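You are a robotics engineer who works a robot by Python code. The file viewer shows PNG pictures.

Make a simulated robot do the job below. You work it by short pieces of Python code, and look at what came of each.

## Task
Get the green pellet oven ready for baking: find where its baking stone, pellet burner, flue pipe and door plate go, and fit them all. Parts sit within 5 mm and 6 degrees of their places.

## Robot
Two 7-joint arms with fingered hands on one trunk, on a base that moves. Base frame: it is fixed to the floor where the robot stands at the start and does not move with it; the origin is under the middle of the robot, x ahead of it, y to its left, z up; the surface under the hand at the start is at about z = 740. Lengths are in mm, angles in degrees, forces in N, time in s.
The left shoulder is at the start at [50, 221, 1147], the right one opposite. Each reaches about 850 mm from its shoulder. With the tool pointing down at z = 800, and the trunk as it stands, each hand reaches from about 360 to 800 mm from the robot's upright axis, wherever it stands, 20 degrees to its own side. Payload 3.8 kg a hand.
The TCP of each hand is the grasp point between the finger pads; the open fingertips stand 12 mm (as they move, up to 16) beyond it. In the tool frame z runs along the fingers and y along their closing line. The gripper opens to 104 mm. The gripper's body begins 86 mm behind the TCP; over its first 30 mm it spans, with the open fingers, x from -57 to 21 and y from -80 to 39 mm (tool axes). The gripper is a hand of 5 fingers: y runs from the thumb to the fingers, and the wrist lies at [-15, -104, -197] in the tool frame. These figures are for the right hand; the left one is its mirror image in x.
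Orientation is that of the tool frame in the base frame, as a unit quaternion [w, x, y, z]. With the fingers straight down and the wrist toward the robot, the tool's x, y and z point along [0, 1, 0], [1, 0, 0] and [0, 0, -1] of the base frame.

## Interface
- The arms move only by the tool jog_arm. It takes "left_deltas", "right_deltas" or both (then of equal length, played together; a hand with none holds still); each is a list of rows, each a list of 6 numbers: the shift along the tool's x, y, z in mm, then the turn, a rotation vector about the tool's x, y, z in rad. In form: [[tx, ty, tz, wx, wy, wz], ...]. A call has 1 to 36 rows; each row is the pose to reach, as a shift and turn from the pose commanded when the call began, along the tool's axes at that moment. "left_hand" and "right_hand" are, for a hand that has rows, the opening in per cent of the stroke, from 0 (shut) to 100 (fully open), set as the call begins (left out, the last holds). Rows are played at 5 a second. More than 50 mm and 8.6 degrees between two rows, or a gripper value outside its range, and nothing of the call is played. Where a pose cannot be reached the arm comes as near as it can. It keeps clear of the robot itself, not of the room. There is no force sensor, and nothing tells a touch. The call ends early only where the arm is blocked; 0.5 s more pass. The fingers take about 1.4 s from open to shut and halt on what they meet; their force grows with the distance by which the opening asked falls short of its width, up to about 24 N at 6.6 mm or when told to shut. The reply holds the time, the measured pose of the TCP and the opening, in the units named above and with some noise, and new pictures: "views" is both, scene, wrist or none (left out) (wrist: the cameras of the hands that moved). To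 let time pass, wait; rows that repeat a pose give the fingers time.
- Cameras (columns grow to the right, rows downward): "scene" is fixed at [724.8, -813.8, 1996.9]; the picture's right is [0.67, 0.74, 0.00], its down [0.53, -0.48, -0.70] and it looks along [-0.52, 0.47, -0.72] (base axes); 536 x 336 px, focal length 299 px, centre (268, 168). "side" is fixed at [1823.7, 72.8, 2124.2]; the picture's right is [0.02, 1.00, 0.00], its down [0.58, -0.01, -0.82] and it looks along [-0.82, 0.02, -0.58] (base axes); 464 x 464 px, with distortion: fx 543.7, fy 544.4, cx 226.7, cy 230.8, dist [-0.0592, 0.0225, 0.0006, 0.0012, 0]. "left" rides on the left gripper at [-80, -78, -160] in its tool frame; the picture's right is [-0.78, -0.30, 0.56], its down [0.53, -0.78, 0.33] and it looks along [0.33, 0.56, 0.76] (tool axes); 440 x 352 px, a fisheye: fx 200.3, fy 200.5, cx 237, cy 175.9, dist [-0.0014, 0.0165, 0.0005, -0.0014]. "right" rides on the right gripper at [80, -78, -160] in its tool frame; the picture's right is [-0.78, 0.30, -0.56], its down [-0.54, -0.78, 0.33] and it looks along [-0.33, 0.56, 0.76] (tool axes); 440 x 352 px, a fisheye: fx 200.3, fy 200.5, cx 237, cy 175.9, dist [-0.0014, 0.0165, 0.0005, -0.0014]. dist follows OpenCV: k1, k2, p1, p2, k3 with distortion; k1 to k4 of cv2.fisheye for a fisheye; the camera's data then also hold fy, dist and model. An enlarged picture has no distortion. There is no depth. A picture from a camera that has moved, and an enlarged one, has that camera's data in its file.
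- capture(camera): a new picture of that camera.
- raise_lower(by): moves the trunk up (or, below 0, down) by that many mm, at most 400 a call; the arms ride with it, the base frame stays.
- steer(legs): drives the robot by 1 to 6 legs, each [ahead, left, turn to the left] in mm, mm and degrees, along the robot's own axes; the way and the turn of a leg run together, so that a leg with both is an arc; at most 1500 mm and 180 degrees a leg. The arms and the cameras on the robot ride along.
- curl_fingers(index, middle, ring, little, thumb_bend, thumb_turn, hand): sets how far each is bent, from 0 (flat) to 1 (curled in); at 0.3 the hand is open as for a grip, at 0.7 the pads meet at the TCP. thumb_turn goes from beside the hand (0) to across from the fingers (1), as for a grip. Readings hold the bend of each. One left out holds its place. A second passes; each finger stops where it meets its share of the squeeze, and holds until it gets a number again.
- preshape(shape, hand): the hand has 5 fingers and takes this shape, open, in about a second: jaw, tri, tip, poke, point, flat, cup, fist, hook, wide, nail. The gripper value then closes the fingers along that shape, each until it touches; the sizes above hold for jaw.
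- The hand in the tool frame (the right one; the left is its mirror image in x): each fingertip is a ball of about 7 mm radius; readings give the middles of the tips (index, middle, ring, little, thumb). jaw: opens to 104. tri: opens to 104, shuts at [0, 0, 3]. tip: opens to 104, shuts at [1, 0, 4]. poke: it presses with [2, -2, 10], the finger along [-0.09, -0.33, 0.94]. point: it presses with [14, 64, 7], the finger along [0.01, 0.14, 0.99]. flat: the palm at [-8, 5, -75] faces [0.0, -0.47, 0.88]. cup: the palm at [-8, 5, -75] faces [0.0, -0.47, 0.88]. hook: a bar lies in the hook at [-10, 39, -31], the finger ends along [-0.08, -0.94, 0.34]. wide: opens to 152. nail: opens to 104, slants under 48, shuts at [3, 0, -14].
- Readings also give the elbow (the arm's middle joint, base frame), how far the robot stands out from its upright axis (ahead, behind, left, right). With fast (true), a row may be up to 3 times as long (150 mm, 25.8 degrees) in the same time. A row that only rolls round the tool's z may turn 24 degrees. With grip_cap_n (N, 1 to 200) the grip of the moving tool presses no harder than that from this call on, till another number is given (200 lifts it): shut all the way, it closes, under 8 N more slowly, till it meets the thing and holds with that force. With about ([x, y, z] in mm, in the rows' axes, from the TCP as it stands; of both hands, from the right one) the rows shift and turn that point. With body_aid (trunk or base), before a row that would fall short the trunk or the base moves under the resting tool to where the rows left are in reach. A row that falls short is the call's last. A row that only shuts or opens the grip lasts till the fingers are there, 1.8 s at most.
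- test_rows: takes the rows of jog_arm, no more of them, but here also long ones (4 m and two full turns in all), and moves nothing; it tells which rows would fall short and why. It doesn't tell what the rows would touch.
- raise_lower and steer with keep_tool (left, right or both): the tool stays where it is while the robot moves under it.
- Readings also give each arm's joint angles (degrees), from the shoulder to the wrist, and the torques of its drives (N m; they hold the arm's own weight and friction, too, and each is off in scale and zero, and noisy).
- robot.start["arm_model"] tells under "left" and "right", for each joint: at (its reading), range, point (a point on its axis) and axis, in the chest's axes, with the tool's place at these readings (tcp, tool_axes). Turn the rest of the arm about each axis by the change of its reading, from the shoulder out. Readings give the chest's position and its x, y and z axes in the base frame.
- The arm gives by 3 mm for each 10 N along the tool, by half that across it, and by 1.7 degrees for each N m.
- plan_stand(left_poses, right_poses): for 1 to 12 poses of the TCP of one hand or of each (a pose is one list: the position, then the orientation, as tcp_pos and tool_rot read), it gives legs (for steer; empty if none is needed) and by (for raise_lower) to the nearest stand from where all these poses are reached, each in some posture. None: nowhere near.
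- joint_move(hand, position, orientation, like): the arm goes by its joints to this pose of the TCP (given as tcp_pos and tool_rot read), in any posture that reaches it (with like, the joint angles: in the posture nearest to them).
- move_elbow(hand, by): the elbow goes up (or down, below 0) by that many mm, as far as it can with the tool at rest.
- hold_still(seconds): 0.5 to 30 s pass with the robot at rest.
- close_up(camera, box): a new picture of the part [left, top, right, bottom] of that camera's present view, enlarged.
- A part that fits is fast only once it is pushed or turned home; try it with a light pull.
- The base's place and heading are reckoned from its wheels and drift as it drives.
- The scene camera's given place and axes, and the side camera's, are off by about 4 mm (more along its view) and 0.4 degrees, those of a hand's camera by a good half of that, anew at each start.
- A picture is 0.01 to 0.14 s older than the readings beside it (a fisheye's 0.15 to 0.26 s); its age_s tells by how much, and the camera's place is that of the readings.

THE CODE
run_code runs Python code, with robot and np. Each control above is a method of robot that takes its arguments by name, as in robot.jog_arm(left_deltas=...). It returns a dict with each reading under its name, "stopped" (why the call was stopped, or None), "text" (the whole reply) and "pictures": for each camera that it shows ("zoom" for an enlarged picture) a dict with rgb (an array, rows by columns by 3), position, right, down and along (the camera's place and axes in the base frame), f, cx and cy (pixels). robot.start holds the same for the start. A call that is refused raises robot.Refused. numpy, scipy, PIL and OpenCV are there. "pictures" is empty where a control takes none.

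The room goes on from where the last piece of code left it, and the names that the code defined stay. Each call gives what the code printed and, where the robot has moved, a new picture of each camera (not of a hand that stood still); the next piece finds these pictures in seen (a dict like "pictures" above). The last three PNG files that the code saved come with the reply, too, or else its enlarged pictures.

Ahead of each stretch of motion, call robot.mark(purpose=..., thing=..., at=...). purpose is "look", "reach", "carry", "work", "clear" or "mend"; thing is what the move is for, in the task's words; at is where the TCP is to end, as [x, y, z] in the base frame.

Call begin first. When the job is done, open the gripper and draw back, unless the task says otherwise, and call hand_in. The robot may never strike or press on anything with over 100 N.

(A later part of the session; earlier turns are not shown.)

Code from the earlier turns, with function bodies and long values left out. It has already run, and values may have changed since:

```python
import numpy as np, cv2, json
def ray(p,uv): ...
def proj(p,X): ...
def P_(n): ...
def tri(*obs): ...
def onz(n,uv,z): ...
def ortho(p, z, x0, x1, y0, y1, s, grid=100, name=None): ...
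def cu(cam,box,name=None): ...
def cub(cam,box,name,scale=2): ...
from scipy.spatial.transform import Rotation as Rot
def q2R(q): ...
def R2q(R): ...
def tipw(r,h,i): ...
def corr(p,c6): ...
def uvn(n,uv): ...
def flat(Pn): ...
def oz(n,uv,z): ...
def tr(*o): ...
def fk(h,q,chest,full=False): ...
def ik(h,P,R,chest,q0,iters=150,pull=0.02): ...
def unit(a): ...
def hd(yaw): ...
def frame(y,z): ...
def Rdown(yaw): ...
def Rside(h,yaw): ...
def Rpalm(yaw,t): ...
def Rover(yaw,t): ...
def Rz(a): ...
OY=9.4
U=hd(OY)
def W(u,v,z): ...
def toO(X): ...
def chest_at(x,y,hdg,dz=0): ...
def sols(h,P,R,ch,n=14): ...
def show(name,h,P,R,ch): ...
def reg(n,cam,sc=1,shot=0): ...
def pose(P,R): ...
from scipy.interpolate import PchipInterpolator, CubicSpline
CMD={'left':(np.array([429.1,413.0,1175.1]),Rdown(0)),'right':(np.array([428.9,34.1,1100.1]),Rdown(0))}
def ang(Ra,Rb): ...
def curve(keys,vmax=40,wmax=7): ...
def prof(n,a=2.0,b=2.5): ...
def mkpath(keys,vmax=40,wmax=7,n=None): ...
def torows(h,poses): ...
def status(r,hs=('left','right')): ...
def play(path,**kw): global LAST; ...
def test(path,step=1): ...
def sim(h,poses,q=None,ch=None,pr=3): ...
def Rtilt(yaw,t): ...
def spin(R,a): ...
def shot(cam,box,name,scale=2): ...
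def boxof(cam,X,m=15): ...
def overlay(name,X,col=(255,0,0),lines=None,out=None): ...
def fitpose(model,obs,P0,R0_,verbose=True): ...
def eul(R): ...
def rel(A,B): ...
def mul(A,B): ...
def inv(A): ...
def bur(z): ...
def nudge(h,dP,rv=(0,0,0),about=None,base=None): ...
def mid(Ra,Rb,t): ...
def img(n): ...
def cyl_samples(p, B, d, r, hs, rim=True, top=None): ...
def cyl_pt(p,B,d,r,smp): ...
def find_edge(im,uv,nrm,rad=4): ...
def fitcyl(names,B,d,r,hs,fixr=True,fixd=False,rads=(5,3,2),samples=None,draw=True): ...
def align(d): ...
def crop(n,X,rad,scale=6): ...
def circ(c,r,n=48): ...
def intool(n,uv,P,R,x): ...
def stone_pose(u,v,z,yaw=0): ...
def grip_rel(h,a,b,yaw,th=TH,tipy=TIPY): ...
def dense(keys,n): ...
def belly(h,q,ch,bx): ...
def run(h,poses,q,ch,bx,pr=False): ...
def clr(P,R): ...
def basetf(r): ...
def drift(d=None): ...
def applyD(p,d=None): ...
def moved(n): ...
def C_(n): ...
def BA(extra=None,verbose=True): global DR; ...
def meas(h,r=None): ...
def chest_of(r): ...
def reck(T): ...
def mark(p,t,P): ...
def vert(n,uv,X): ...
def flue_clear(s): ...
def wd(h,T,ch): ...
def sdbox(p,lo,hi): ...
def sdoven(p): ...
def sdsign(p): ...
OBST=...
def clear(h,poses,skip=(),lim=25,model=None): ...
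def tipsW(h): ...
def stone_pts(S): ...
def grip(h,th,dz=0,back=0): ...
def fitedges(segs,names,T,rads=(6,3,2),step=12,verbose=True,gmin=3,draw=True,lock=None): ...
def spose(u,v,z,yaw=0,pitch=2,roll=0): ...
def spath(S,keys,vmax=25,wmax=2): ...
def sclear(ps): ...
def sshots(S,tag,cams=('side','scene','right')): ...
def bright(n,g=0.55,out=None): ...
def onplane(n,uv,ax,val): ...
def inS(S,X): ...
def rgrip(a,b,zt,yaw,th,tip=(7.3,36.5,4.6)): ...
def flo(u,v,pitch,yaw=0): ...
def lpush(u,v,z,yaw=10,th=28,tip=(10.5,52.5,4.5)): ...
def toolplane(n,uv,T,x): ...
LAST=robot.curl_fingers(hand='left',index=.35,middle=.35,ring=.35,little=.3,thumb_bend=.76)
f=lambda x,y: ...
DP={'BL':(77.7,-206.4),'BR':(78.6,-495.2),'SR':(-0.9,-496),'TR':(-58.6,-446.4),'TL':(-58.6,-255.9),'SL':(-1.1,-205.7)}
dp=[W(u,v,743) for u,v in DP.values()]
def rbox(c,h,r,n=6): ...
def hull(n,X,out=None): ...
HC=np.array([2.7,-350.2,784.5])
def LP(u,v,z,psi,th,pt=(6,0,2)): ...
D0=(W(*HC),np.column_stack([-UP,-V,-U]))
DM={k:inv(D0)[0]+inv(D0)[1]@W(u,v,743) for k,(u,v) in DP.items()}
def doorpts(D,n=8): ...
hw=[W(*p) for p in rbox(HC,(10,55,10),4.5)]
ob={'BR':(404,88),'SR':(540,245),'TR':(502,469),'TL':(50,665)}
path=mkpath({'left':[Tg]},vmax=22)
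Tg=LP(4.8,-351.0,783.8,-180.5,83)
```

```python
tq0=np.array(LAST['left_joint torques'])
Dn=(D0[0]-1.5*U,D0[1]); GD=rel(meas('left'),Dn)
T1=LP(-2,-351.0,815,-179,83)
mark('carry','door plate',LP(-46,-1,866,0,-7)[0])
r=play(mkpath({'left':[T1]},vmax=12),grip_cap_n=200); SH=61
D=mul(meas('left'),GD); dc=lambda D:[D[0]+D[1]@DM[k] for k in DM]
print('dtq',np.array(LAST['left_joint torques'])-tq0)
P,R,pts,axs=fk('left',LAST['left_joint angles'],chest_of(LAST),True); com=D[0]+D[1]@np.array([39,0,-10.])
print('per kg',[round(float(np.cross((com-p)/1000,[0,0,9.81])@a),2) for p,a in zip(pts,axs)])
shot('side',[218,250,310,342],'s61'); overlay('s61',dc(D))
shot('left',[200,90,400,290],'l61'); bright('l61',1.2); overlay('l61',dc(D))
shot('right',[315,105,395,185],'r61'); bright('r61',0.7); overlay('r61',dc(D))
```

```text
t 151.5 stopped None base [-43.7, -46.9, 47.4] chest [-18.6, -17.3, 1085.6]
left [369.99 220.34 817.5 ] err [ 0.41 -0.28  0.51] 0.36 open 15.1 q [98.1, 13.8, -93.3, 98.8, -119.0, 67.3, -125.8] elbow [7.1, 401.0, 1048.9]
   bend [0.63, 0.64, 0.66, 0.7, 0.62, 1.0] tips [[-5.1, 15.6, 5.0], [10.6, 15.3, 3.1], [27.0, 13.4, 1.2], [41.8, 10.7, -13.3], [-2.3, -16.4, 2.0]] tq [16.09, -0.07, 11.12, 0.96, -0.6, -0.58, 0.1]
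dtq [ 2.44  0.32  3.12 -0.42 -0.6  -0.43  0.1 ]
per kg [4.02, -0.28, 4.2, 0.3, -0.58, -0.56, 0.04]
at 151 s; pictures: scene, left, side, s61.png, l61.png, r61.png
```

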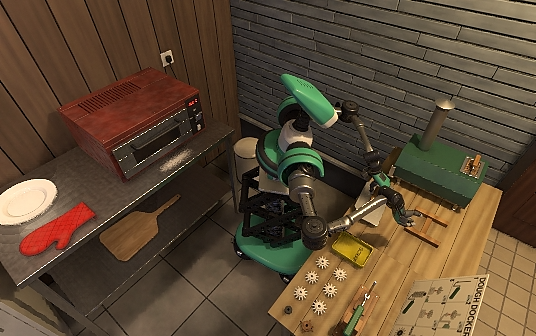

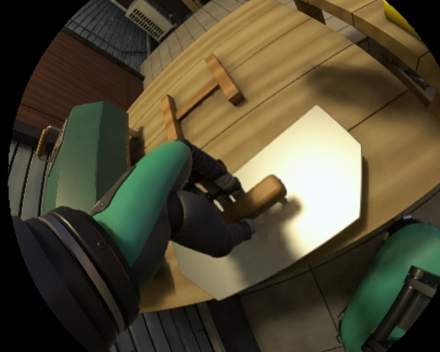

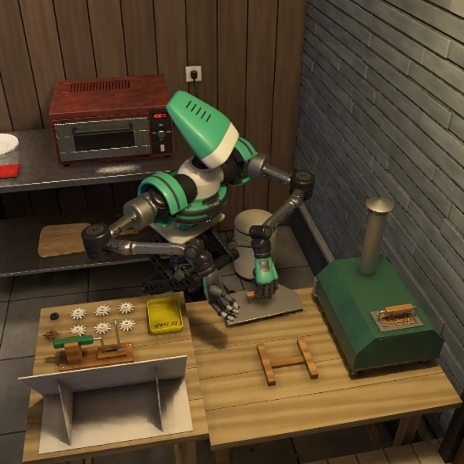

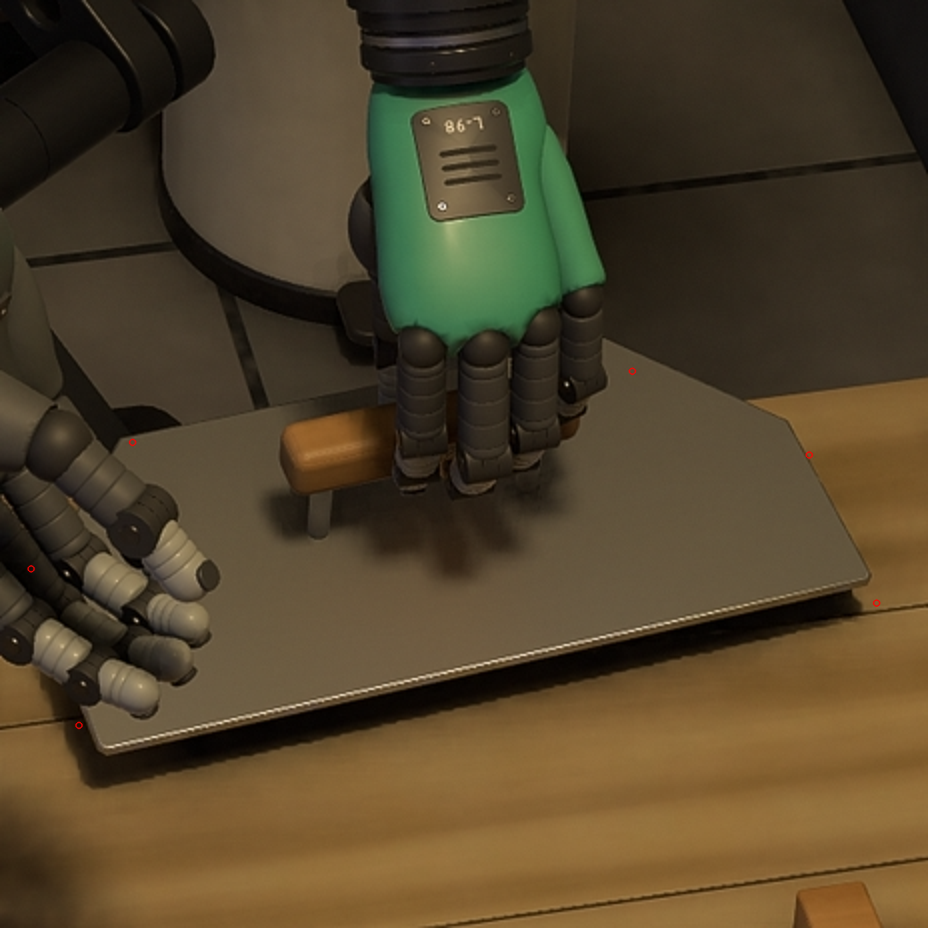

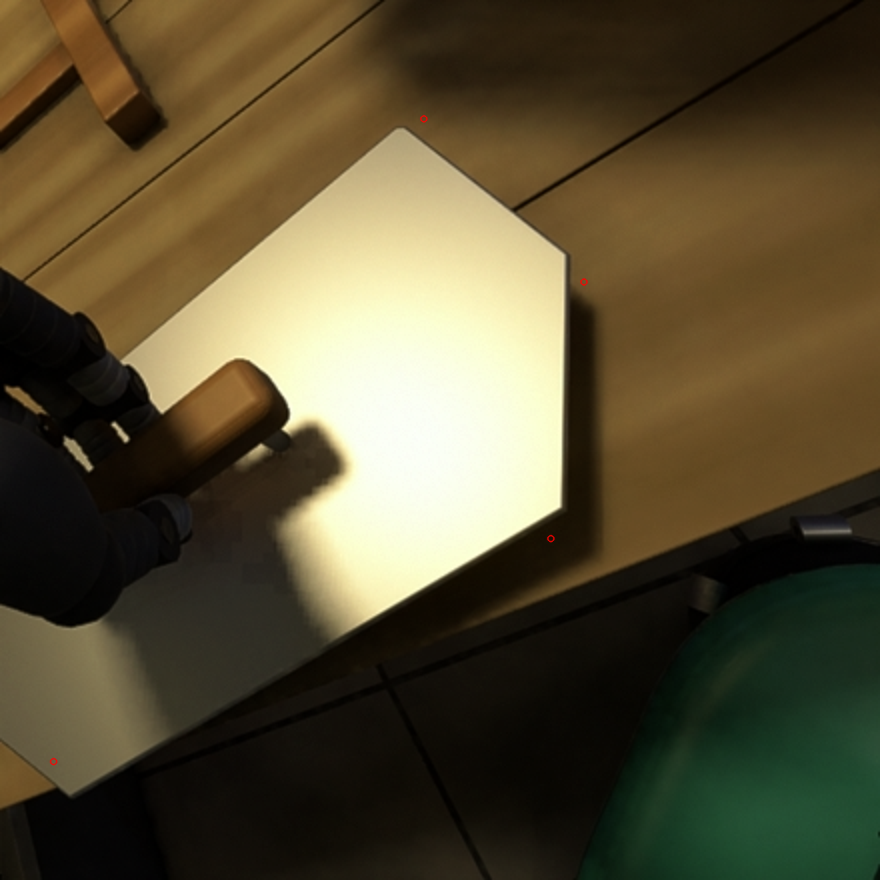

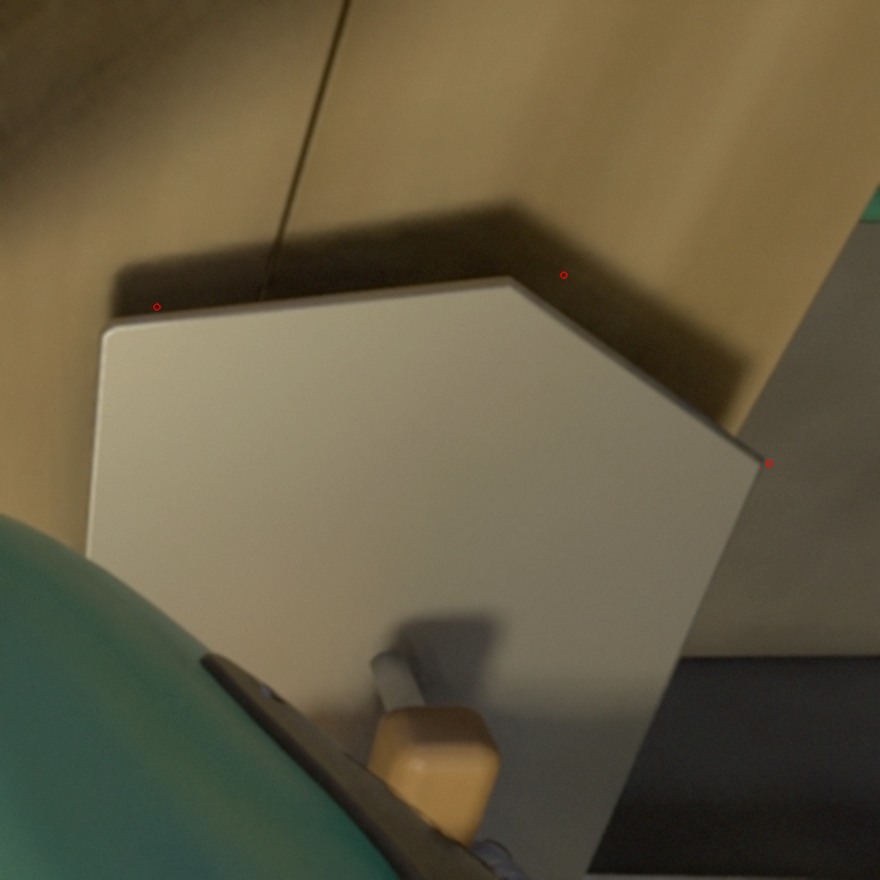

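```python
DM={'BL':np.array([41.5,-144.5,-75.]),'BR':np.array([41.5,144.5,-75.]),'SR':np.array([41.5,145,3.6]),'TR':np.array([41.5,95.3,61.3]),'TL':np.array([41.5,-95.3,61.3]),'SL':np.array([41.5,-145,3.6])}
ob=[('BR','s61',(103,749)),('BL','s61',(871,575)),('SL','s61',(785,419)),('TR','s61',(120,439)),('BR','l61',(401,124)),('SR','l61',(567,256)),('TR','l61',(562,507)),('TL','l61',(73,796)),('BR','r61',(103,331)),('SR','r61',(508,287)),('TR','r61',(762,463))]
Df=fitpose(DM,ob,*D)
def rep(Df):
    G=rel(meas('left'),Df); print('handle centre',toO(Df[0]).round(1),'in hand',G[0].round(1),'rot vs grasp (tool axes)',np.degrees(Rot.from_matrix(G[1]@GD[1].T).as_rotvec()).round(1))
    print({k:toO(p).round(1).tolist() for k,p in zip(DM,dc(Df))}); print('tips in door',inS(Df,tipsW('left')).round(1).tolist()); return G
G=rep(Df); print(GD[0])
```

```text
res [0.06 0.58 1.07 0.84 2.15 1.38 0.43 1.76 1.   1.73 2.05]
handle centre [  -5.5 -351.6  815.2] in hand [ 5.8 -3.7  2.8] rot vs grasp (tool axes) [ 5.  -1.3 -5.6]
{'BL': [47.1, -199.7, 766.3], 'BR': [82.7, -486.5, 767.7], 'SR': [5.1, -496.6, 774.9], 'TR': [-58.0, -454.3, 779.9], 'TL': [-81.5, -265.2, 778.9], 'SL': [-30.6, -208.8, 773.4]}
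tips in door [[3.0, 12.9, -18.0], [0.9, -2.7, -19.4], [-1.2, -19.2, -19.3], [-16.0, -34.0, -18.7], [-1.2, 6.8, 13.4]]
[ 7.   -2.76  3.45]
at 151 s; pictures: none, as the robot has not moved
```

```python
def Dp(u,v,z,psi,phi,roll=0): return W(u,v,z),Rz(OY)@Rot.from_euler('ZYX',[psi,phi,roll],degrees=True).as_matrix()
def deul(D): return eul(Rz(-OY)@D[1]).round(1)
GC=rel(CMD['left'],Df)
def H(D): return mul(D,inv(GC))
def doorchk(poses,G,st=2):
    for i,T in enumerate(poses):
        if i%st and i!=len(poses)-1: continue
        D=mul(T,G); X=np.array([toO(p) for p in doorpts(D)])
        print(i,toO(D[0]).round(),deul(D),{k:round(min(OBST[k](p) for p in X)) for k in ('oven','guide','table','flue')},'rhand',min(np.linalg.norm(X-c,axis=1).min() for c in ([160,-545,970],[205,-485,925])).round())
KC=[H(Dp(-15,-355,850,-160,76)),H(Dp(-28,-355,885,-125,50)),H(Dp(-40,-345,905,-92,12))]
path=mkpath({'left':KC},vmax=30,wmax=6); print(len(path['left']))
doorchk(path['left'],GC); q=sim('left',path['left'],pr=3); clear('left',path['left'],lim=80,skip=('handle','door')); test(path)
KD=[H(Dp(-140,-250,925,-62,-2)),H(Dp(-165,-90,940,-25,-4)),H(Dp(-95,-1,948,0,-4))]
L,c=curve([KC[-1]]+KD,35,6); pc=[c(t) for t in np.linspace(0,1,int(L)+2)]
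doorchk(pc,GC); sim('left',pc,q=q,pr=3); clear('left',pc,lim=80,skip=('handle','door')); test({'left':path['left'][1::2]+pc[1:]})
```

```text
21
0 [  -7. -352.  820.] [-169.4   83.8    2.1] {'oven': 56, 'guide': 54, 'table': 30, 'flue': 171} rhand 196.0
2 [ -13. -355.  844.] [-164.3   77.9   -1.4] {'oven': 50, 'guide': 45, 'table': 47, 'flue': 179} rhand 179.0
4 [ -18. -355.  859.] [-150.3   71.6    3.2] {'oven': 61, 'guide': 51, 'table': 54, 'flue': 197} rhand 167.0
6 [ -22. -355.  870.] [-140.2   65.     3.8] {'oven': 91, 'guide': 77, 'table': 56, 'flue': 224} rhand 162.0
8 [ -25. -355.  878.] [-132.2   58.1    2.4] {'oven': 125, 'guide': 110, 'table': 60, 'flue': 255} rhand 158.0
10 [ -28. -355.  885.] [-125.4   50.5    0.2] {'oven': 154, 'guide': 140, 'table': 65, 'flue': 288} rhand 151.0
12 [ -31. -354.  891.] [-118.2   42.3   -1. ] {'oven': 177, 'guide': 166, 'table': 66, 'flue': 313} rhand 142.0
14 [ -34. -352.  897.] [-110.    33.9   -0.7] {'oven': 196, 'guide': 187, 'table': 70, 'flue': 331} rhand 135.0
16 [ -37. -349.  901.] [-102.2   25.2   -0.1] {'oven': 210, 'guide': 203, 'table': 75, 'flue': 340} rhand 133.0
18 [ -39. -346.  904.] [-95.   16.1   0.1] {'oven': 221, 'guide': 214, 'table': 80, 'flue': 343} rhand 137.0
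20 [ -40. -345.  905.] [-92.  12.  -0.] {'oven': 223, 'guide': 218, 'table': 83, 'flue': 342} rhand 140.0
0 [369. 220. 821.] [ 101.   13.  -95.   98. -117.   67. -124.] [  17.  399. 1063.] 
3 [361. 217. 854.] [ 107.    9.  -95.   93. -104.   76. -115.] [  33.  387. 1095.] 
6 [356. 217. 870.] [ 109.    8.  -94.   86.  -93.   80. -107.] [  39.  381. 1107.] 
9 [352. 218. 881.] [ 110.    7.  -95.   80.  -81.   84. -101.] [  41.  378. 1112.] 
12 [347. 220. 890.] [110.   9. -96.  75. -70.  85. -95.] [  34.  384. 1108.] 
15 [342. 224. 897.] [106.  15. -93.  76. -62.  82. -89.] [  10.  405. 1090.] 
18 [337. 228. 902.] [ 99.  23. -89.  81. -56.  77. -84.] [ -26.  425. 1059.] 
20 [335. 230. 903.] [ 97.  25. -88.  82. -55.  75. -83.] [ -38.  429. 1048.] 
left {'oven': (75.2, 'wrist', 20), 'table': (65.8, 'tip', 0)}
every row is in reach
left fingertips at the last pose, as now bent (base frame): [[339.0, 232.0, 888.0], [322.0, 232.0, 887.0], [306.0, 232.0, 888.0], [289.0, 244.0, 891.0], [333.0, 229.0, 919.0]]
0 [ -40. -345.  905.] [-92.  12.  -0.] {'oven': 223, 'guide': 218, 'table': 83, 'flue': 342} rhand 140.0
2 [ -84. -316.  913.] [-81.7   5.9   0.6] {'oven': 181, 'guide': 181, 'table': 94, 'flue': 297} rhand 204.0
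4 [-120. -281.  920.] [-70.8   1.1   0.5] {'oven': 123, 'guide': 119, 'table': 104, 'flue': 244} rhand 275.0
6 [-144. -241.  926.] [-59.5  -2.7  -0.2] {'oven': 57, 'guide': 53, 'table': 113, 'flue': 185} rhand 347.0
8 [-159. -191.  932.] [-47.7  -4.1  -0.5] {'oven': 22, 'guide': 9, 'table': 119, 'flue': 130} rhand 421.0
10 [-167. -137.  936.] [-35.8  -4.   -0.2] {'oven': 45, 'guide': 78, 'table': 124, 'flue': 102} rhand 463.0
12 [-164.  -85.  940.] [-23.8  -4.   -0. ] {'oven': 63, 'guide': 111, 'table': 128, 'flue': 114} rhand 461.0
14 [-138.  -41.  944.] [-11.9  -4.1  -0.1] {'oven': 63, 'guide': 65, 'table': 132, 'flue': 128} rhand 442.0
16 [-95.  -1. 948.] [-0. -4. -0.] {'oven': 48, 'guide': 35, 'table': 136, 'flue': 97} rhand 425.0
0 [335. 230. 903.] [ 96.  25. -87.  82. -55.  75. -83.] [ -38.  429. 1047.] 
3 [264. 265. 914.] [ 89.  50. -83. 105. -53.  63. -76.] [-163.  451. 1031.] 
6 [213. 317. 923.] [ 82.  69. -78. 117. -49.  53. -74.] [-262.  430. 1036.] 
9 [179. 391. 931.] [ 78.  83. -75. 121. -46.  43. -72.] [-323.  400. 1058.] 
12 [165. 468. 937.] [ 76.  89. -73. 121. -51.  34. -61.] [-345.  383. 1071.] 
15 [197. 539. 943.] [ 78.  82. -72. 117. -84.  27. -21.] [-319.  402. 1057.] 
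16 [217. 562. 945.] [  79.   78.  -73.  114. -100.   28.   -4.] [-299.  414. 1049.] 
left {'oven': (67.4, 'cam', 2)}
every row is in reach
left fingertips at the last pose, as now bent (base frame): [[214.0, 572.0, 931.0], [215.0, 556.0, 930.0], [216.0, 540.0, 930.0], [204.0, 523.0, 929.0], [209.0, 565.0, 962.0]]
at 151 s; pictures: scene, side
```

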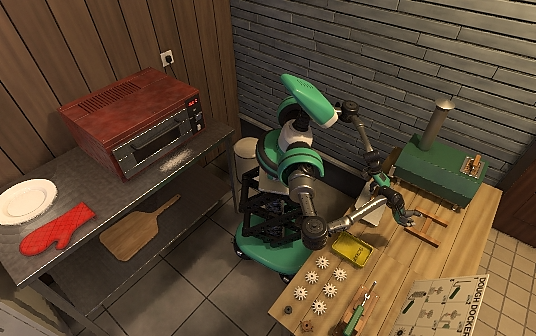

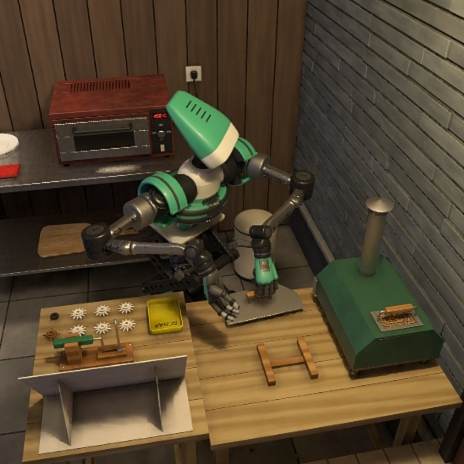

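```python
def dpath(keys,G,vmax=30,wmax=6,a=2.0,b=2.5,h='left'):
    Dn=mul(CMD[h],G); k0=list(toO(Dn[0]))+list(eul(Rz(-OY)@Dn[1]))
    K=np.array([k0]+[list(k)+[0]*(6-len(k)) for k in keys],float)
    Ds=[Dp(*k) for k in K]
    d=[max(np.linalg.norm(x[0]-y[0])/vmax,ang(x[1],y[1])/wmax,1e-3) for x,y in zip(Ds,Ds[1:])]; s=np.concatenate([[0],np.cumsum(d)])
    f=PchipInterpolator(s,K); ss=np.linspace(0,s[-1],200); T=[mul(Dp(*k),inv(G)) for k in f(ss)]
    dl=[max(np.linalg.norm(x[0]-y[0])/vmax,ang(x[1],y[1])/wmax)+1e-9 for x,y in zip(T,T[1:])]; L=np.concatenate([[0],np.cumsum(dl)])
    n=1
    while prof(n,a,b)[1]<L[-1]: n+=1
    return {h:[mul(Dp(*f(np.interp(x*L[-1],L,ss))),inv(G)) for x in prof(n,a,b)[0]]}
path=dpath([(-15,-356,838,-155,74),(-30,-356,858,-120,45)],GC,a=3,b=3); print(len(path['left']))
doorchk(path['left'],GC,3); clear('left',path['left'],lim=80,skip=('handle','door')); test(path)
r=play(path); SH=62
G=mul(rel(meas('left'),CMD['left']),GC) if 0 else G
D=mul(meas('left'),G)
def dshots(D,k):
    X=dc(D)
    shot('side',boxof('side',X,8),'s%d'%k); overlay('s%d'%k,X)
    shot('scene',boxof('scene',X,8),'c%d'%k); bright('c%d'%k,0.8); overlay('c%d'%k,X)
    shot('left',[200,90,400,290],'l%d'%k); bright('l%d'%k,0.8); overlay('l%d'%k,X)
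dshots(D,62)
```

```text
14
0 [  -6. -352.  817.] [-168.9   84.2    3. ] {'oven': 58, 'guide': 56, 'table': 27, 'flue': 171} rhand 198.0
3 [ -13. -356.  833.] [-159.2   77.1    0.4] {'oven': 53, 'guide': 49, 'table': 36, 'flue': 183} rhand 184.0
6 [ -20. -356.  846.] [-145.3   66.4    0. ] {'oven': 85, 'guide': 72, 'table': 38, 'flue': 218} rhand 182.0
9 [ -26. -356.  855.] [-131.6   55.1    0. ] {'oven': 136, 'guide': 124, 'table': 38, 'flue': 267} rhand 174.0
12 [ -30. -356.  858.] [-120.9   45.8    0. ] {'oven': 170, 'guide': 159, 'table': 36, 'flue': 305} rhand 160.0
13 [ -30. -356.  858.] [-120.   45.    0.] {'oven': 173, 'guide': 162, 'table': 36, 'flue': 308} rhand 159.0
left {'table': (63.2, 'tip', 0)}
every row is in reach
left fingertips at the last pose, as now bent (base frame): [[353.0, 227.0, 844.0], [339.0, 234.0, 845.0], [324.0, 241.0, 847.0], [314.0, 255.0, 857.0], [341.0, 211.0, 869.0]]
t 154.6 stopped None base [-43.7, -46.9, 47.4] chest [-18.5, -17.3, 1085.6]
left [347.46 218.29 859.2 ] err [-0.71  0.06  1.81] 0.21 open 14.3 q [95.2, 8.0, -81.3, 76.4, -89.1, 92.7, -94.7] elbow [30.5, 379.8, 1040.8]
   bend [0.63, 0.65, 0.66, 0.7, 0.62, 1.0] tips [[-8.1, 15.4, 4.7], [10.6, 15.3, 3.1], [27.2, 13.2, 0.3], [41.8, 10.7, -13.3], [-1.1, -17.1, 1.7]] tq [16.56, -0.47, 9.74, 1.88, 0.73, -0.22, -0.03]
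at 155 s; pictures: scene, left, side, s62.png, c62.png, l62.png
```

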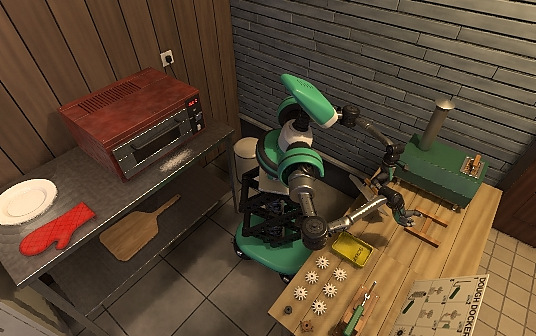

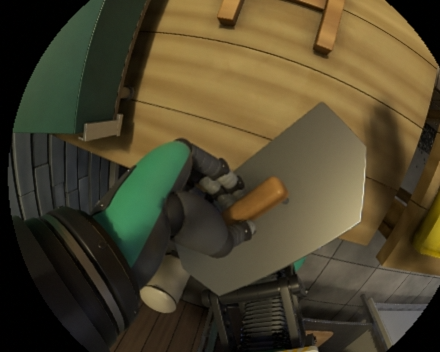

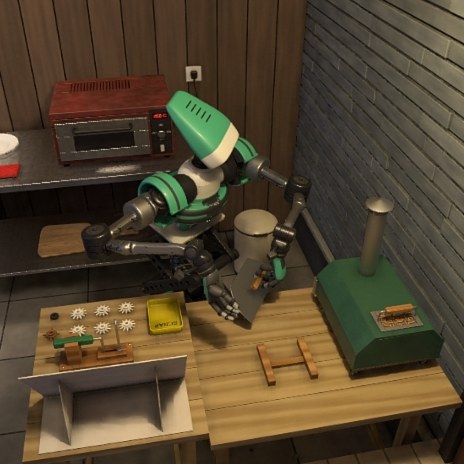

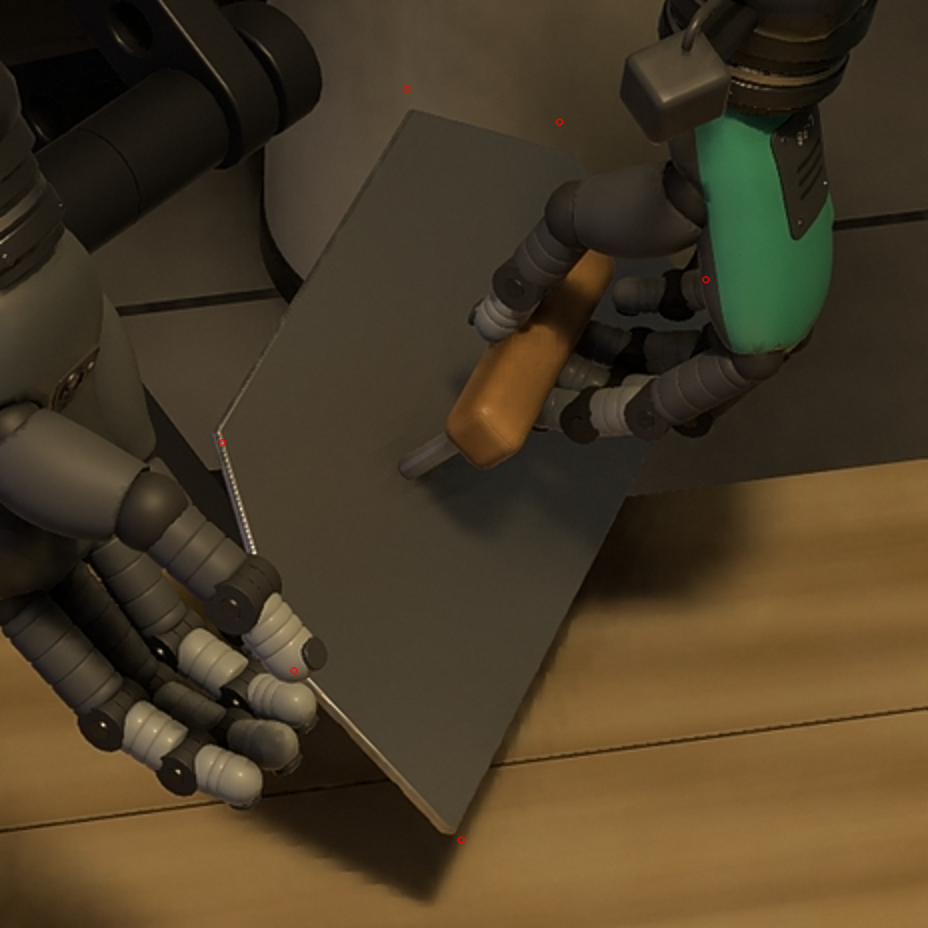

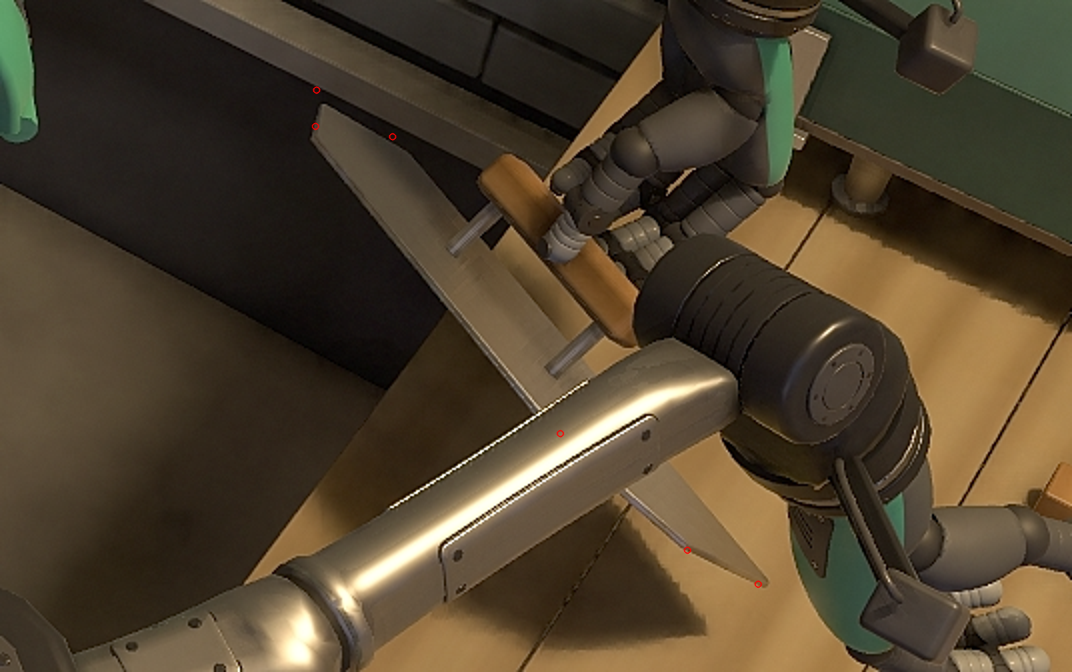

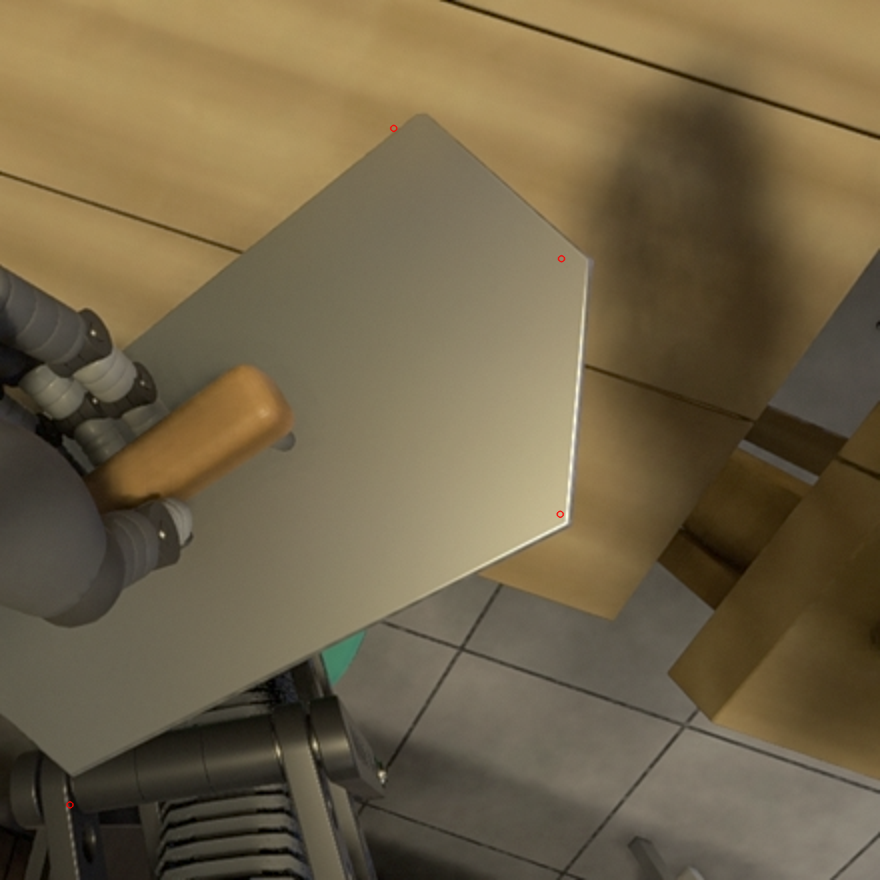

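```python
ob=[('BR','s62',(456,832)),('TL','s62',(414,111)),('TR','s62',(221,431)),('SL','s62',(570,154)),('BR','c62',(769,585)),('SL','c62',(325,105)),('BL','c62',(404,147)),('BR','l62',(423,111)),('SR','l62',(587,260)),('TR','l62',(567,521)),('TL','l62',(73,775))]
Df=fitpose(DM,ob,*D); G=rep(Df); print(deul(Df))
```

```text
res [0.97 0.96 1.45 1.14 1.51 0.39 3.58 2.13 0.46 1.   1.85]
handle centre [ -29.4 -356.5  859.1] in hand [ 4.1 -2.7  2.7] rot vs grasp (tool axes) [ 3.1 -2.4 -2.3]
{'BL': [-135.3, -261.2, 770.0], 'BR': [111.4, -411.0, 785.4], 'SR': [79.6, -458.9, 839.0], 'TR': [13.5, -468.1, 875.7], 'TL': [-149.2, -369.3, 865.5], 'SL': [-167.9, -308.6, 823.5]}
tips in door [[3.7, 13.0, -17.3], [1.5, -5.6, -18.3], [-2.0, -22.2, -17.2], [-16.3, -36.4, -16.4], [-1.8, 4.5, 14.5]]
[-118.    46.9    4.5]
at 155 s; pictures: none, as the robot has not moved
```

```python
GC=rel(CMD['left'],Df)
path=dpath([(-42,-350,872,-100,22,2),(-62,-335,885,-82,0,0)],GC,a=2.5,b=3); print(len(path['left']))
doorchk(path['left'],GC,3); clear('left',path['left'],lim=80,skip=('handle','door')); test(path); sim('left',path['left'],pr=4)
```

```text
13
0 [ -30. -356.  860.] [-117.2   45.8    4.4] {'oven': 172, 'guide': 160, 'table': 34, 'flue': 306} rhand 153.0
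3 [ -35. -354.  866.] [-108.8   33.7    3.1] {'oven': 199, 'guide': 190, 'table': 39, 'flue': 333} rhand 145.0
6 [ -43. -349.  873.] [-98.6  20.2   1.8] {'oven': 219, 'guide': 211, 'table': 47, 'flue': 346} rhand 145.0
9 [ -55. -341.  881.] [-87.9   7.    0.6] {'oven': 220, 'guide': 217, 'table': 61, 'flue': 337} rhand 162.0
12 [ -62. -335.  885.] [-82.  -0.   0.] {'oven': 208, 'guide': 211, 'table': 70, 'flue': 325} rhand 178.0
left {'oven': (36.2, 'cam', 12), 'guide': (61.8, 'back', 9), 'table': (74.1, 'mPIP', 12)}
every row is in reach
left fingertips at the last pose, as now bent (base frame): [[317.0, 235.0, 868.0], [298.0, 232.0, 867.0], [282.0, 231.0, 868.0], [264.0, 239.0, 868.0], [307.0, 238.0, 899.0]]
0 [348. 218. 858.] [ 98.   8. -86.  76. -85.  90. -95.] [  35.  385. 1055.] 
4 [339. 221. 865.] [ 98.  15. -89.  75. -67.  84. -90.] [  10.  403. 1053.] 
8 [324. 228. 874.] [ 91.  26. -85.  82. -57.  76. -84.] [ -43.  427. 1021.] 
12 [311. 235. 881.] [ 83.  34. -80.  89. -51.  69. -82.] [-91. 435. 993.]
at 155 s; pictures: scene, side
```

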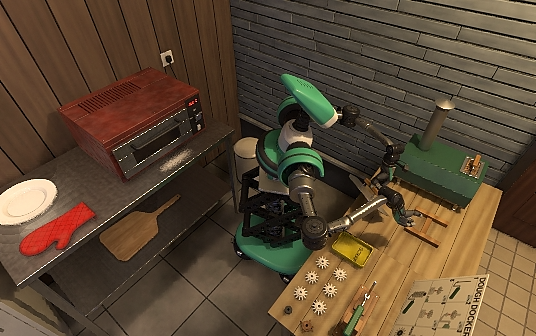

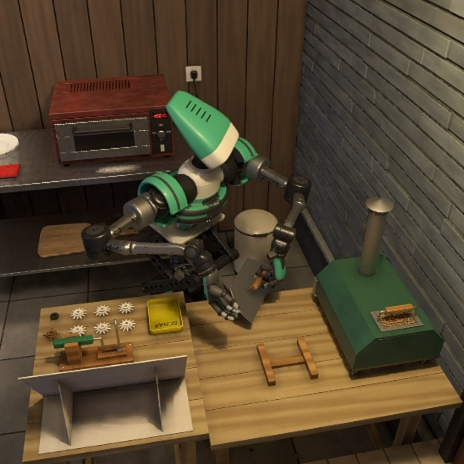

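```python
path=dpath([(-43,-350,877,-100,22,2),(-66,-335,895,-82,0,0)],GC,a=2.5,b=3)
r=play(path); SH=63; D=mul(meas('left'),G); dshots(D,63)
```

```text
t 157.7 stopped None base [-43.7, -46.9, 47.4] chest [-18.7, -17.2, 1085.6]
left [306.63 233.93 892.3 ] err [-0.19 -0.42  1.41] 0.3 open 14.7 q [71.3, 32.3, -63.7, 91.1, -63.1, 77.1, -74.9] elbow [-100.8, 419.9, 951.8]
   bend [0.64, 0.65, 0.66, 0.7, 0.62, 1.0] tips [[-7.8, 14.5, 4.0], [10.4, 14.0, 3.7], [27.2, 13.2, 0.3], [41.8, 10.7, -13.3], [-0.7, -16.8, 2.7]] tq [14.73, -0.55, 9.4, 4.5, 1.98, -0.76, -0.02]
at 158 s; pictures: scene, left, side, s63.png, c63.png, l63.png
```

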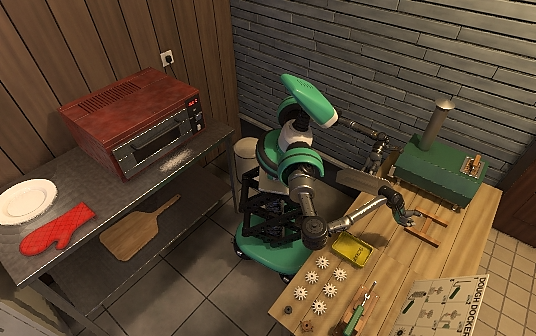

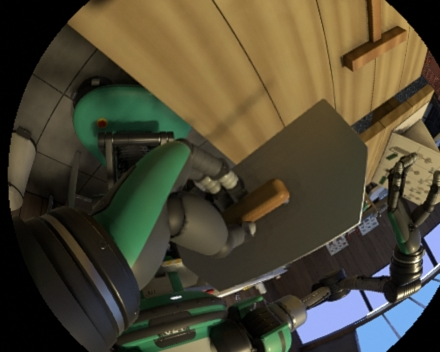

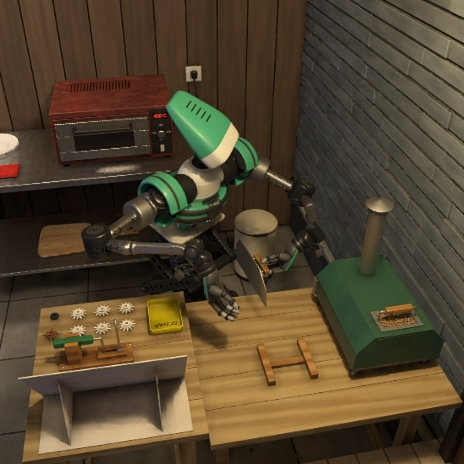

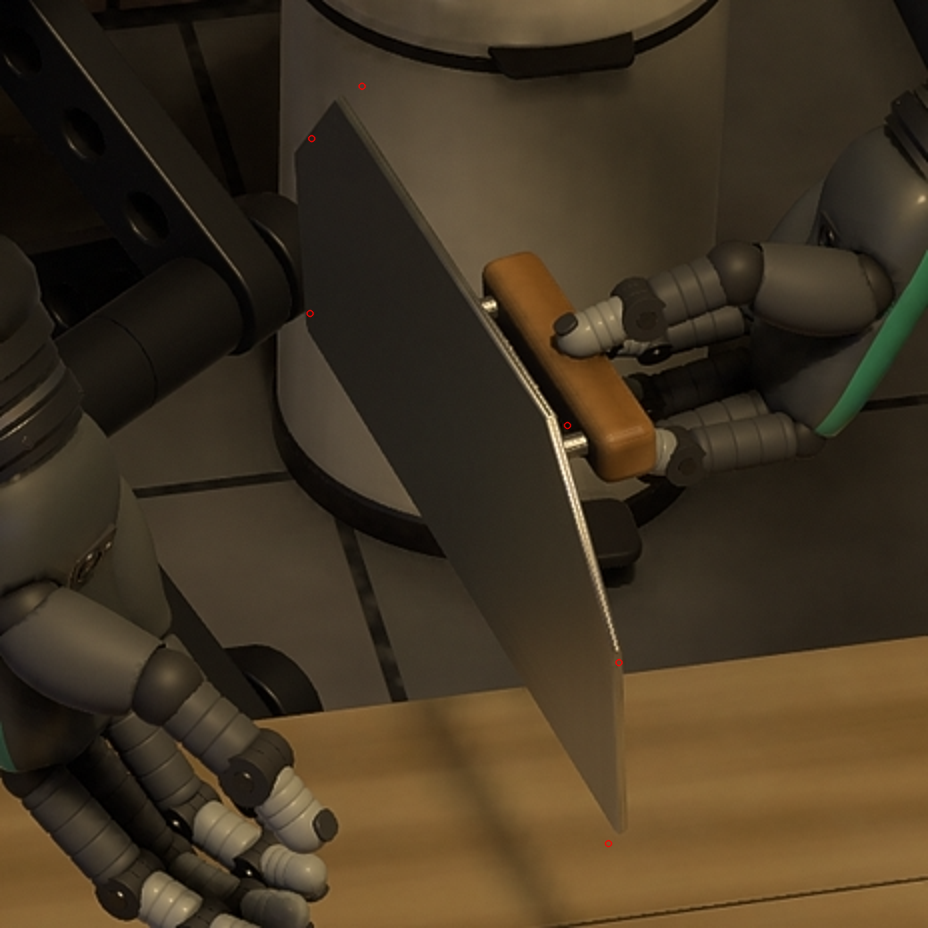

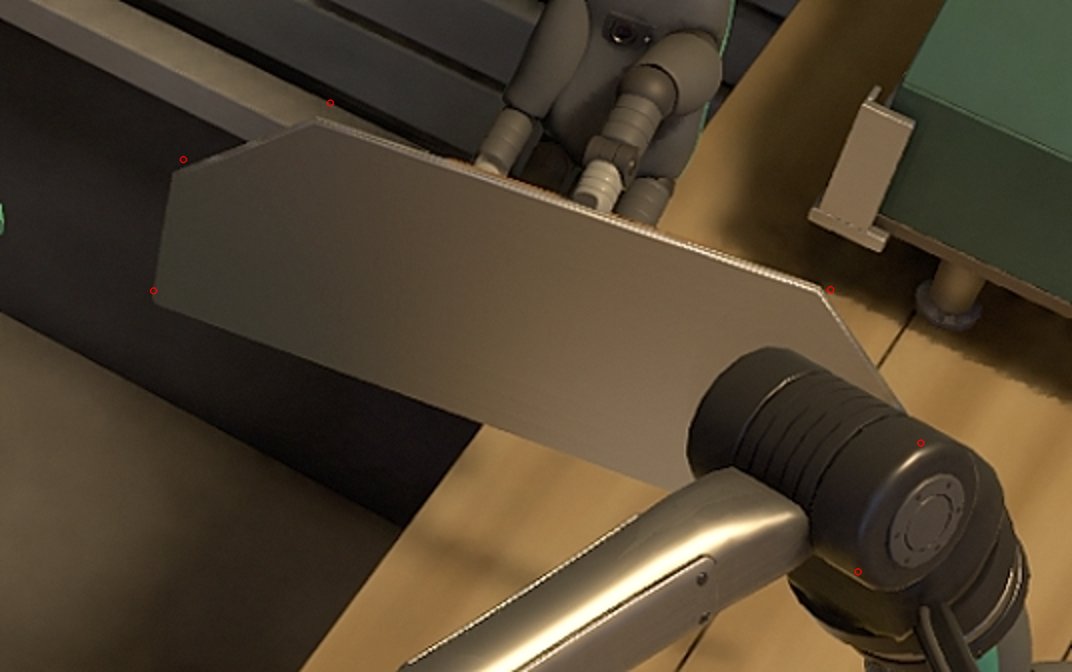

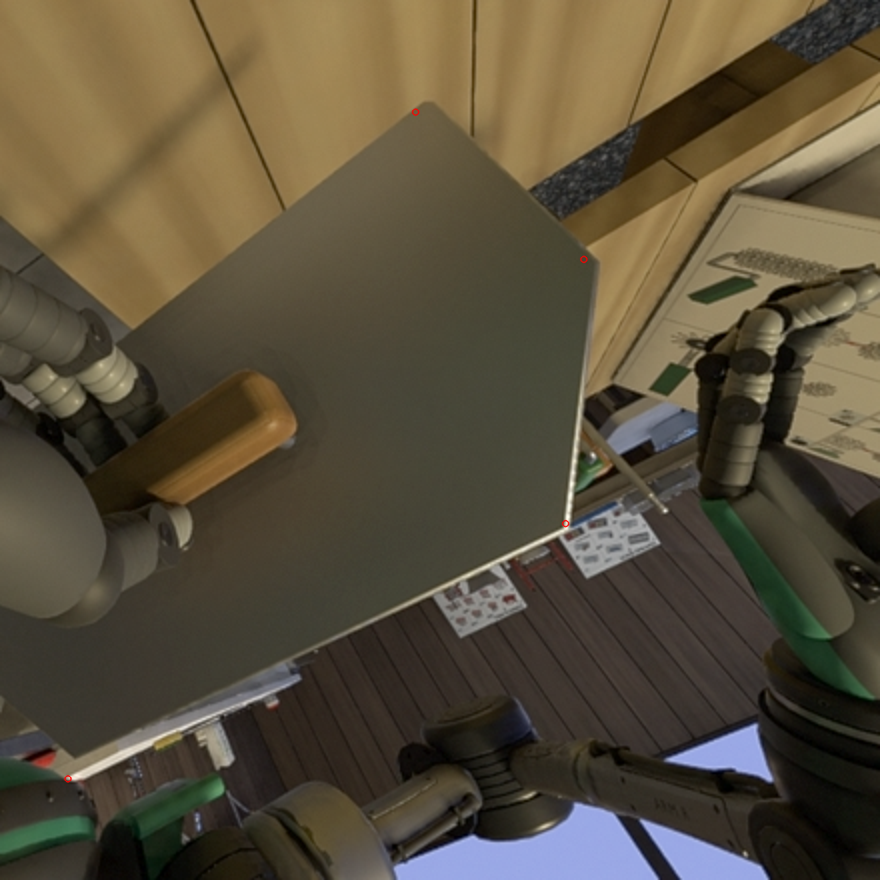

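```python
ob=[('BR','s63',(627,833)),('SR','s63',(622,652)),('TR','s63',(554,415)),('TL','s63',(342,99)),('TL','c63',(320,118)),('SL','c63',(175,171)),('BL','c63',(155,301)),('TR','c63',(821,287)),('BR','l63',(429,99)),('SR','l63',(594,260)),('TR','l63',(566,522)),('TL','l63',(76,755))]
Df=fitpose(DM,ob,*D); G=rep(Df); print(deul(Df))
# guide slot geometry
print('left lip tip front',[toO(x) if np.ndim(x) else x for x in tr(('l55b',(550,222)),('l57c',(533,590)),('l52',(556,420)))])
print('left lip tip back',[toO(x) if np.ndim(x) and len(x)==3 else x for x in tr(('l55b',(553,240)),('l57c',(535,604)),('l52',(558,434)))])
print('left lip/plate front',[toO(x) if np.ndim(x) and len(x)==3 else x for x in tr(('l55b',(663,160)),('l57c',(633,541)),('l52',(620,390)))])
print('left plate outer front',[toO(x) if np.ndim(x) and len(x)==3 else x for x in tr(('l55b',(712,138)),('l57c',(679,521)),('l52',(650,378)))])
print('left shoulder',[toO(x) if np.ndim(x) and len(x)==3 else x for x in tr(('l55b',(779,338)),('l57c',(777,715)),('l52',(688,528)))])
for n,uvs in (('l55b',[(550,222),(553,240),(663,160),(660,188),(712,138)]),('l56b',[(553,188),(556,206),(667,124),(665,153),(719,100)])):
    print(n,[onplane(n,uv,2,854.5).round(1).tolist() for uv in uvs])
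print('r52',[onplane('r52',uv,2,854.5).round(1).tolist() for uv in [(476,815),(492,830),(527,767),(545,783),(578,757),(555,780),(372,640),(347,662)]])
print('r52 shoulder',onplane('r52',(405,868),2,869), 'l55b shoulder',onplane('l55b',(779,338),2,869),onplane('l56b',(789,303),2,869))
```

```text
res [1.18 0.66 1.8  0.62 0.95 2.16 1.01 1.72 1.6  1.24 2.73 2.67]
handle centre [ -65.9 -337.8  896.2] in hand [ 4.5 -3.9  4. ] rot vs grasp (tool axes) [-0.3 -3.3 -0.5]
{'BL': [-200.5, -396.7, 814.8], 'BR': [84.7, -350.8, 822.8], 'SR': [83.8, -355.9, 901.2], 'TR': [33.8, -367.6, 957.4], 'TL': [-154.3, -397.9, 952.2], 'SL': [-202.4, -402.0, 893.2]}
tips in door [[3.0, 12.6, -17.9], [1.7, -5.6, -17.9], [-2.7, -22.2, -18.0], [-17.2, -36.0, -17.6], [-2.7, 5.1, 12.8]]
[-80.8   3.6   1.6]
left lip tip front [array([ -5.74, 139.08, 853.02]), array([-401.72, -512.64,    1.44])]
left lip tip back [array([ -4.81, 138.41, 854.26]), array([-401.56, -512.4 ,    1.6 ])]
left lip/plate front [array([ -7.24, 148.51, 854.02]), array([-401.38, -512.69,    1.13])]
left plate outer front [array([ -7.31, 152.59, 854.38]), array([-401.4 , -512.68,    1.16])]
left shoulder [array([  3.2 , 147.22, 870.1 ]), array([-401.46, -512.72,    1.14])]
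l55b [[-6.5, 138.8, 854.5], [-4.5, 138.6, 854.5], [-7.0, 148.9, 854.5], [-4.5, 148.1, 854.5], [-6.8, 153.1, 854.5]]
l56b [[-8.4, 139.5, 854.5], [-6.6, 139.3, 854.5], [-9.1, 149.4, 854.5], [-6.5, 148.7, 854.5], [-8.9, 153.7, 854.5]]
r52 [[-9.7, -138.1, 854.5], [-12.0, -137.3, 854.5], [-9.4, -147.6, 854.5], [-11.8, -146.9, 854.5], [-12.0, -152.1, 854.5], [-12.2, -147.9, 854.5], [9.3, -152.0, 854.5], [9.7, -147.9, 854.5]]
r52 shoulder [  -1.77 -145.66  869.  ] l55b shoulder [  4.7  148.22 869.  ] [  2.6 148.9 869. ]
at 158 s; pictures: none, as the robot has not moved
```

```python
GC=rel(CMD['left'],Df)
path=dpath([(-150,-258,918,-62,0,0),(-178,-100,935,-25,-1,0),(-78,0,946,0,-1,0)],GC,vmax=35,wmax=6,a=3,b=4); print(len(path['left']))
doorchk(path['left'],GC,2); clear('left',path['left'],lim=80,skip=('handle','door')); test(path); sim('left',path['left'],pr=4)
```

```text
18
0 [ -71. -334.  897.] [-79.9   3.3   1.5] {'oven': 197, 'guide': 200, 'table': 80, 'flue': 313} rhand 186.0
2 [-108. -307.  906.] [-73.4   1.8   0.7] {'oven': 155, 'guide': 152, 'table': 91, 'flue': 274} rhand 243.0
4 [-149. -260.  918.] [-62.5   0.    0. ] {'oven': 82, 'guide': 77, 'table': 103, 'flue': 212} rhand 328.0
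6 [-164. -211.  924.] [-51.   -0.5   0. ] {'oven': 25, 'guide': 10, 'table': 110, 'flue': 152} rhand 405.0
8 [-173. -161.  929.] [-39.4  -0.8   0. ] {'oven': 49, 'guide': 65, 'table': 115, 'flue': 117} rhand 461.0
10 [-178. -112.  934.] [-27.8  -1.    0. ] {'oven': 73, 'guide': 113, 'table': 120, 'flue': 121} rhand 468.0
12 [-161.  -64.  939.] [-16.2  -1.    0. ] {'oven': 80, 'guide': 97, 'table': 125, 'flue': 141} rhand 455.0
14 [-112.  -23.  943.] [-5.8 -1.   0. ] {'oven': 55, 'guide': 44, 'table': 129, 'flue': 115} rhand 427.0
16 [-82.  -3. 946.] [-0.7 -1.   0. ] {'oven': 38, 'guide': 23, 'table': 131, 'flue': 88} rhand 418.0
17 [-78.   0. 946.] [-0. -1. -0.] {'oven': 35, 'guide': 21, 'table': 132, 'flue': 84} rhand 417.0
left {'oven': (29.4, 'cam', 1), 'guide': (77.4, 'back', 0)}
every row is in reach
left fingertips at the last pose, as now bent (base frame): [[229.0, 577.0, 928.0], [230.0, 559.0, 927.0], [229.0, 541.0, 928.0], [218.0, 525.0, 927.0], [225.0, 568.0, 958.0]]
0 [301. 237. 892.] [ 71.  34. -64.  92. -62.  76. -75.] [-103.  422.  953.] 
4 [210. 298. 912.] [ 61.  62. -57. 114. -54.  63. -72.] [-247.  423.  985.] 
8 [168. 392. 923.] [ 53.  83. -52. 119. -43.  47. -74.] [-329.  394. 1044.] 
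12 [161. 489. 933.] [ 51.  90. -50. 119. -46.  31. -61.] [-347.  382. 1069.] 
16 [228. 561. 940.] [ 61.  73. -53. 110. -88.  30. -18.] [-290.  414. 1019.] 
17 [232. 565. 940.] [ 62.  72. -54. 109. -90.  30. -16.] [-286.  416. 1017.]
at 158 s; pictures: scene, side
```

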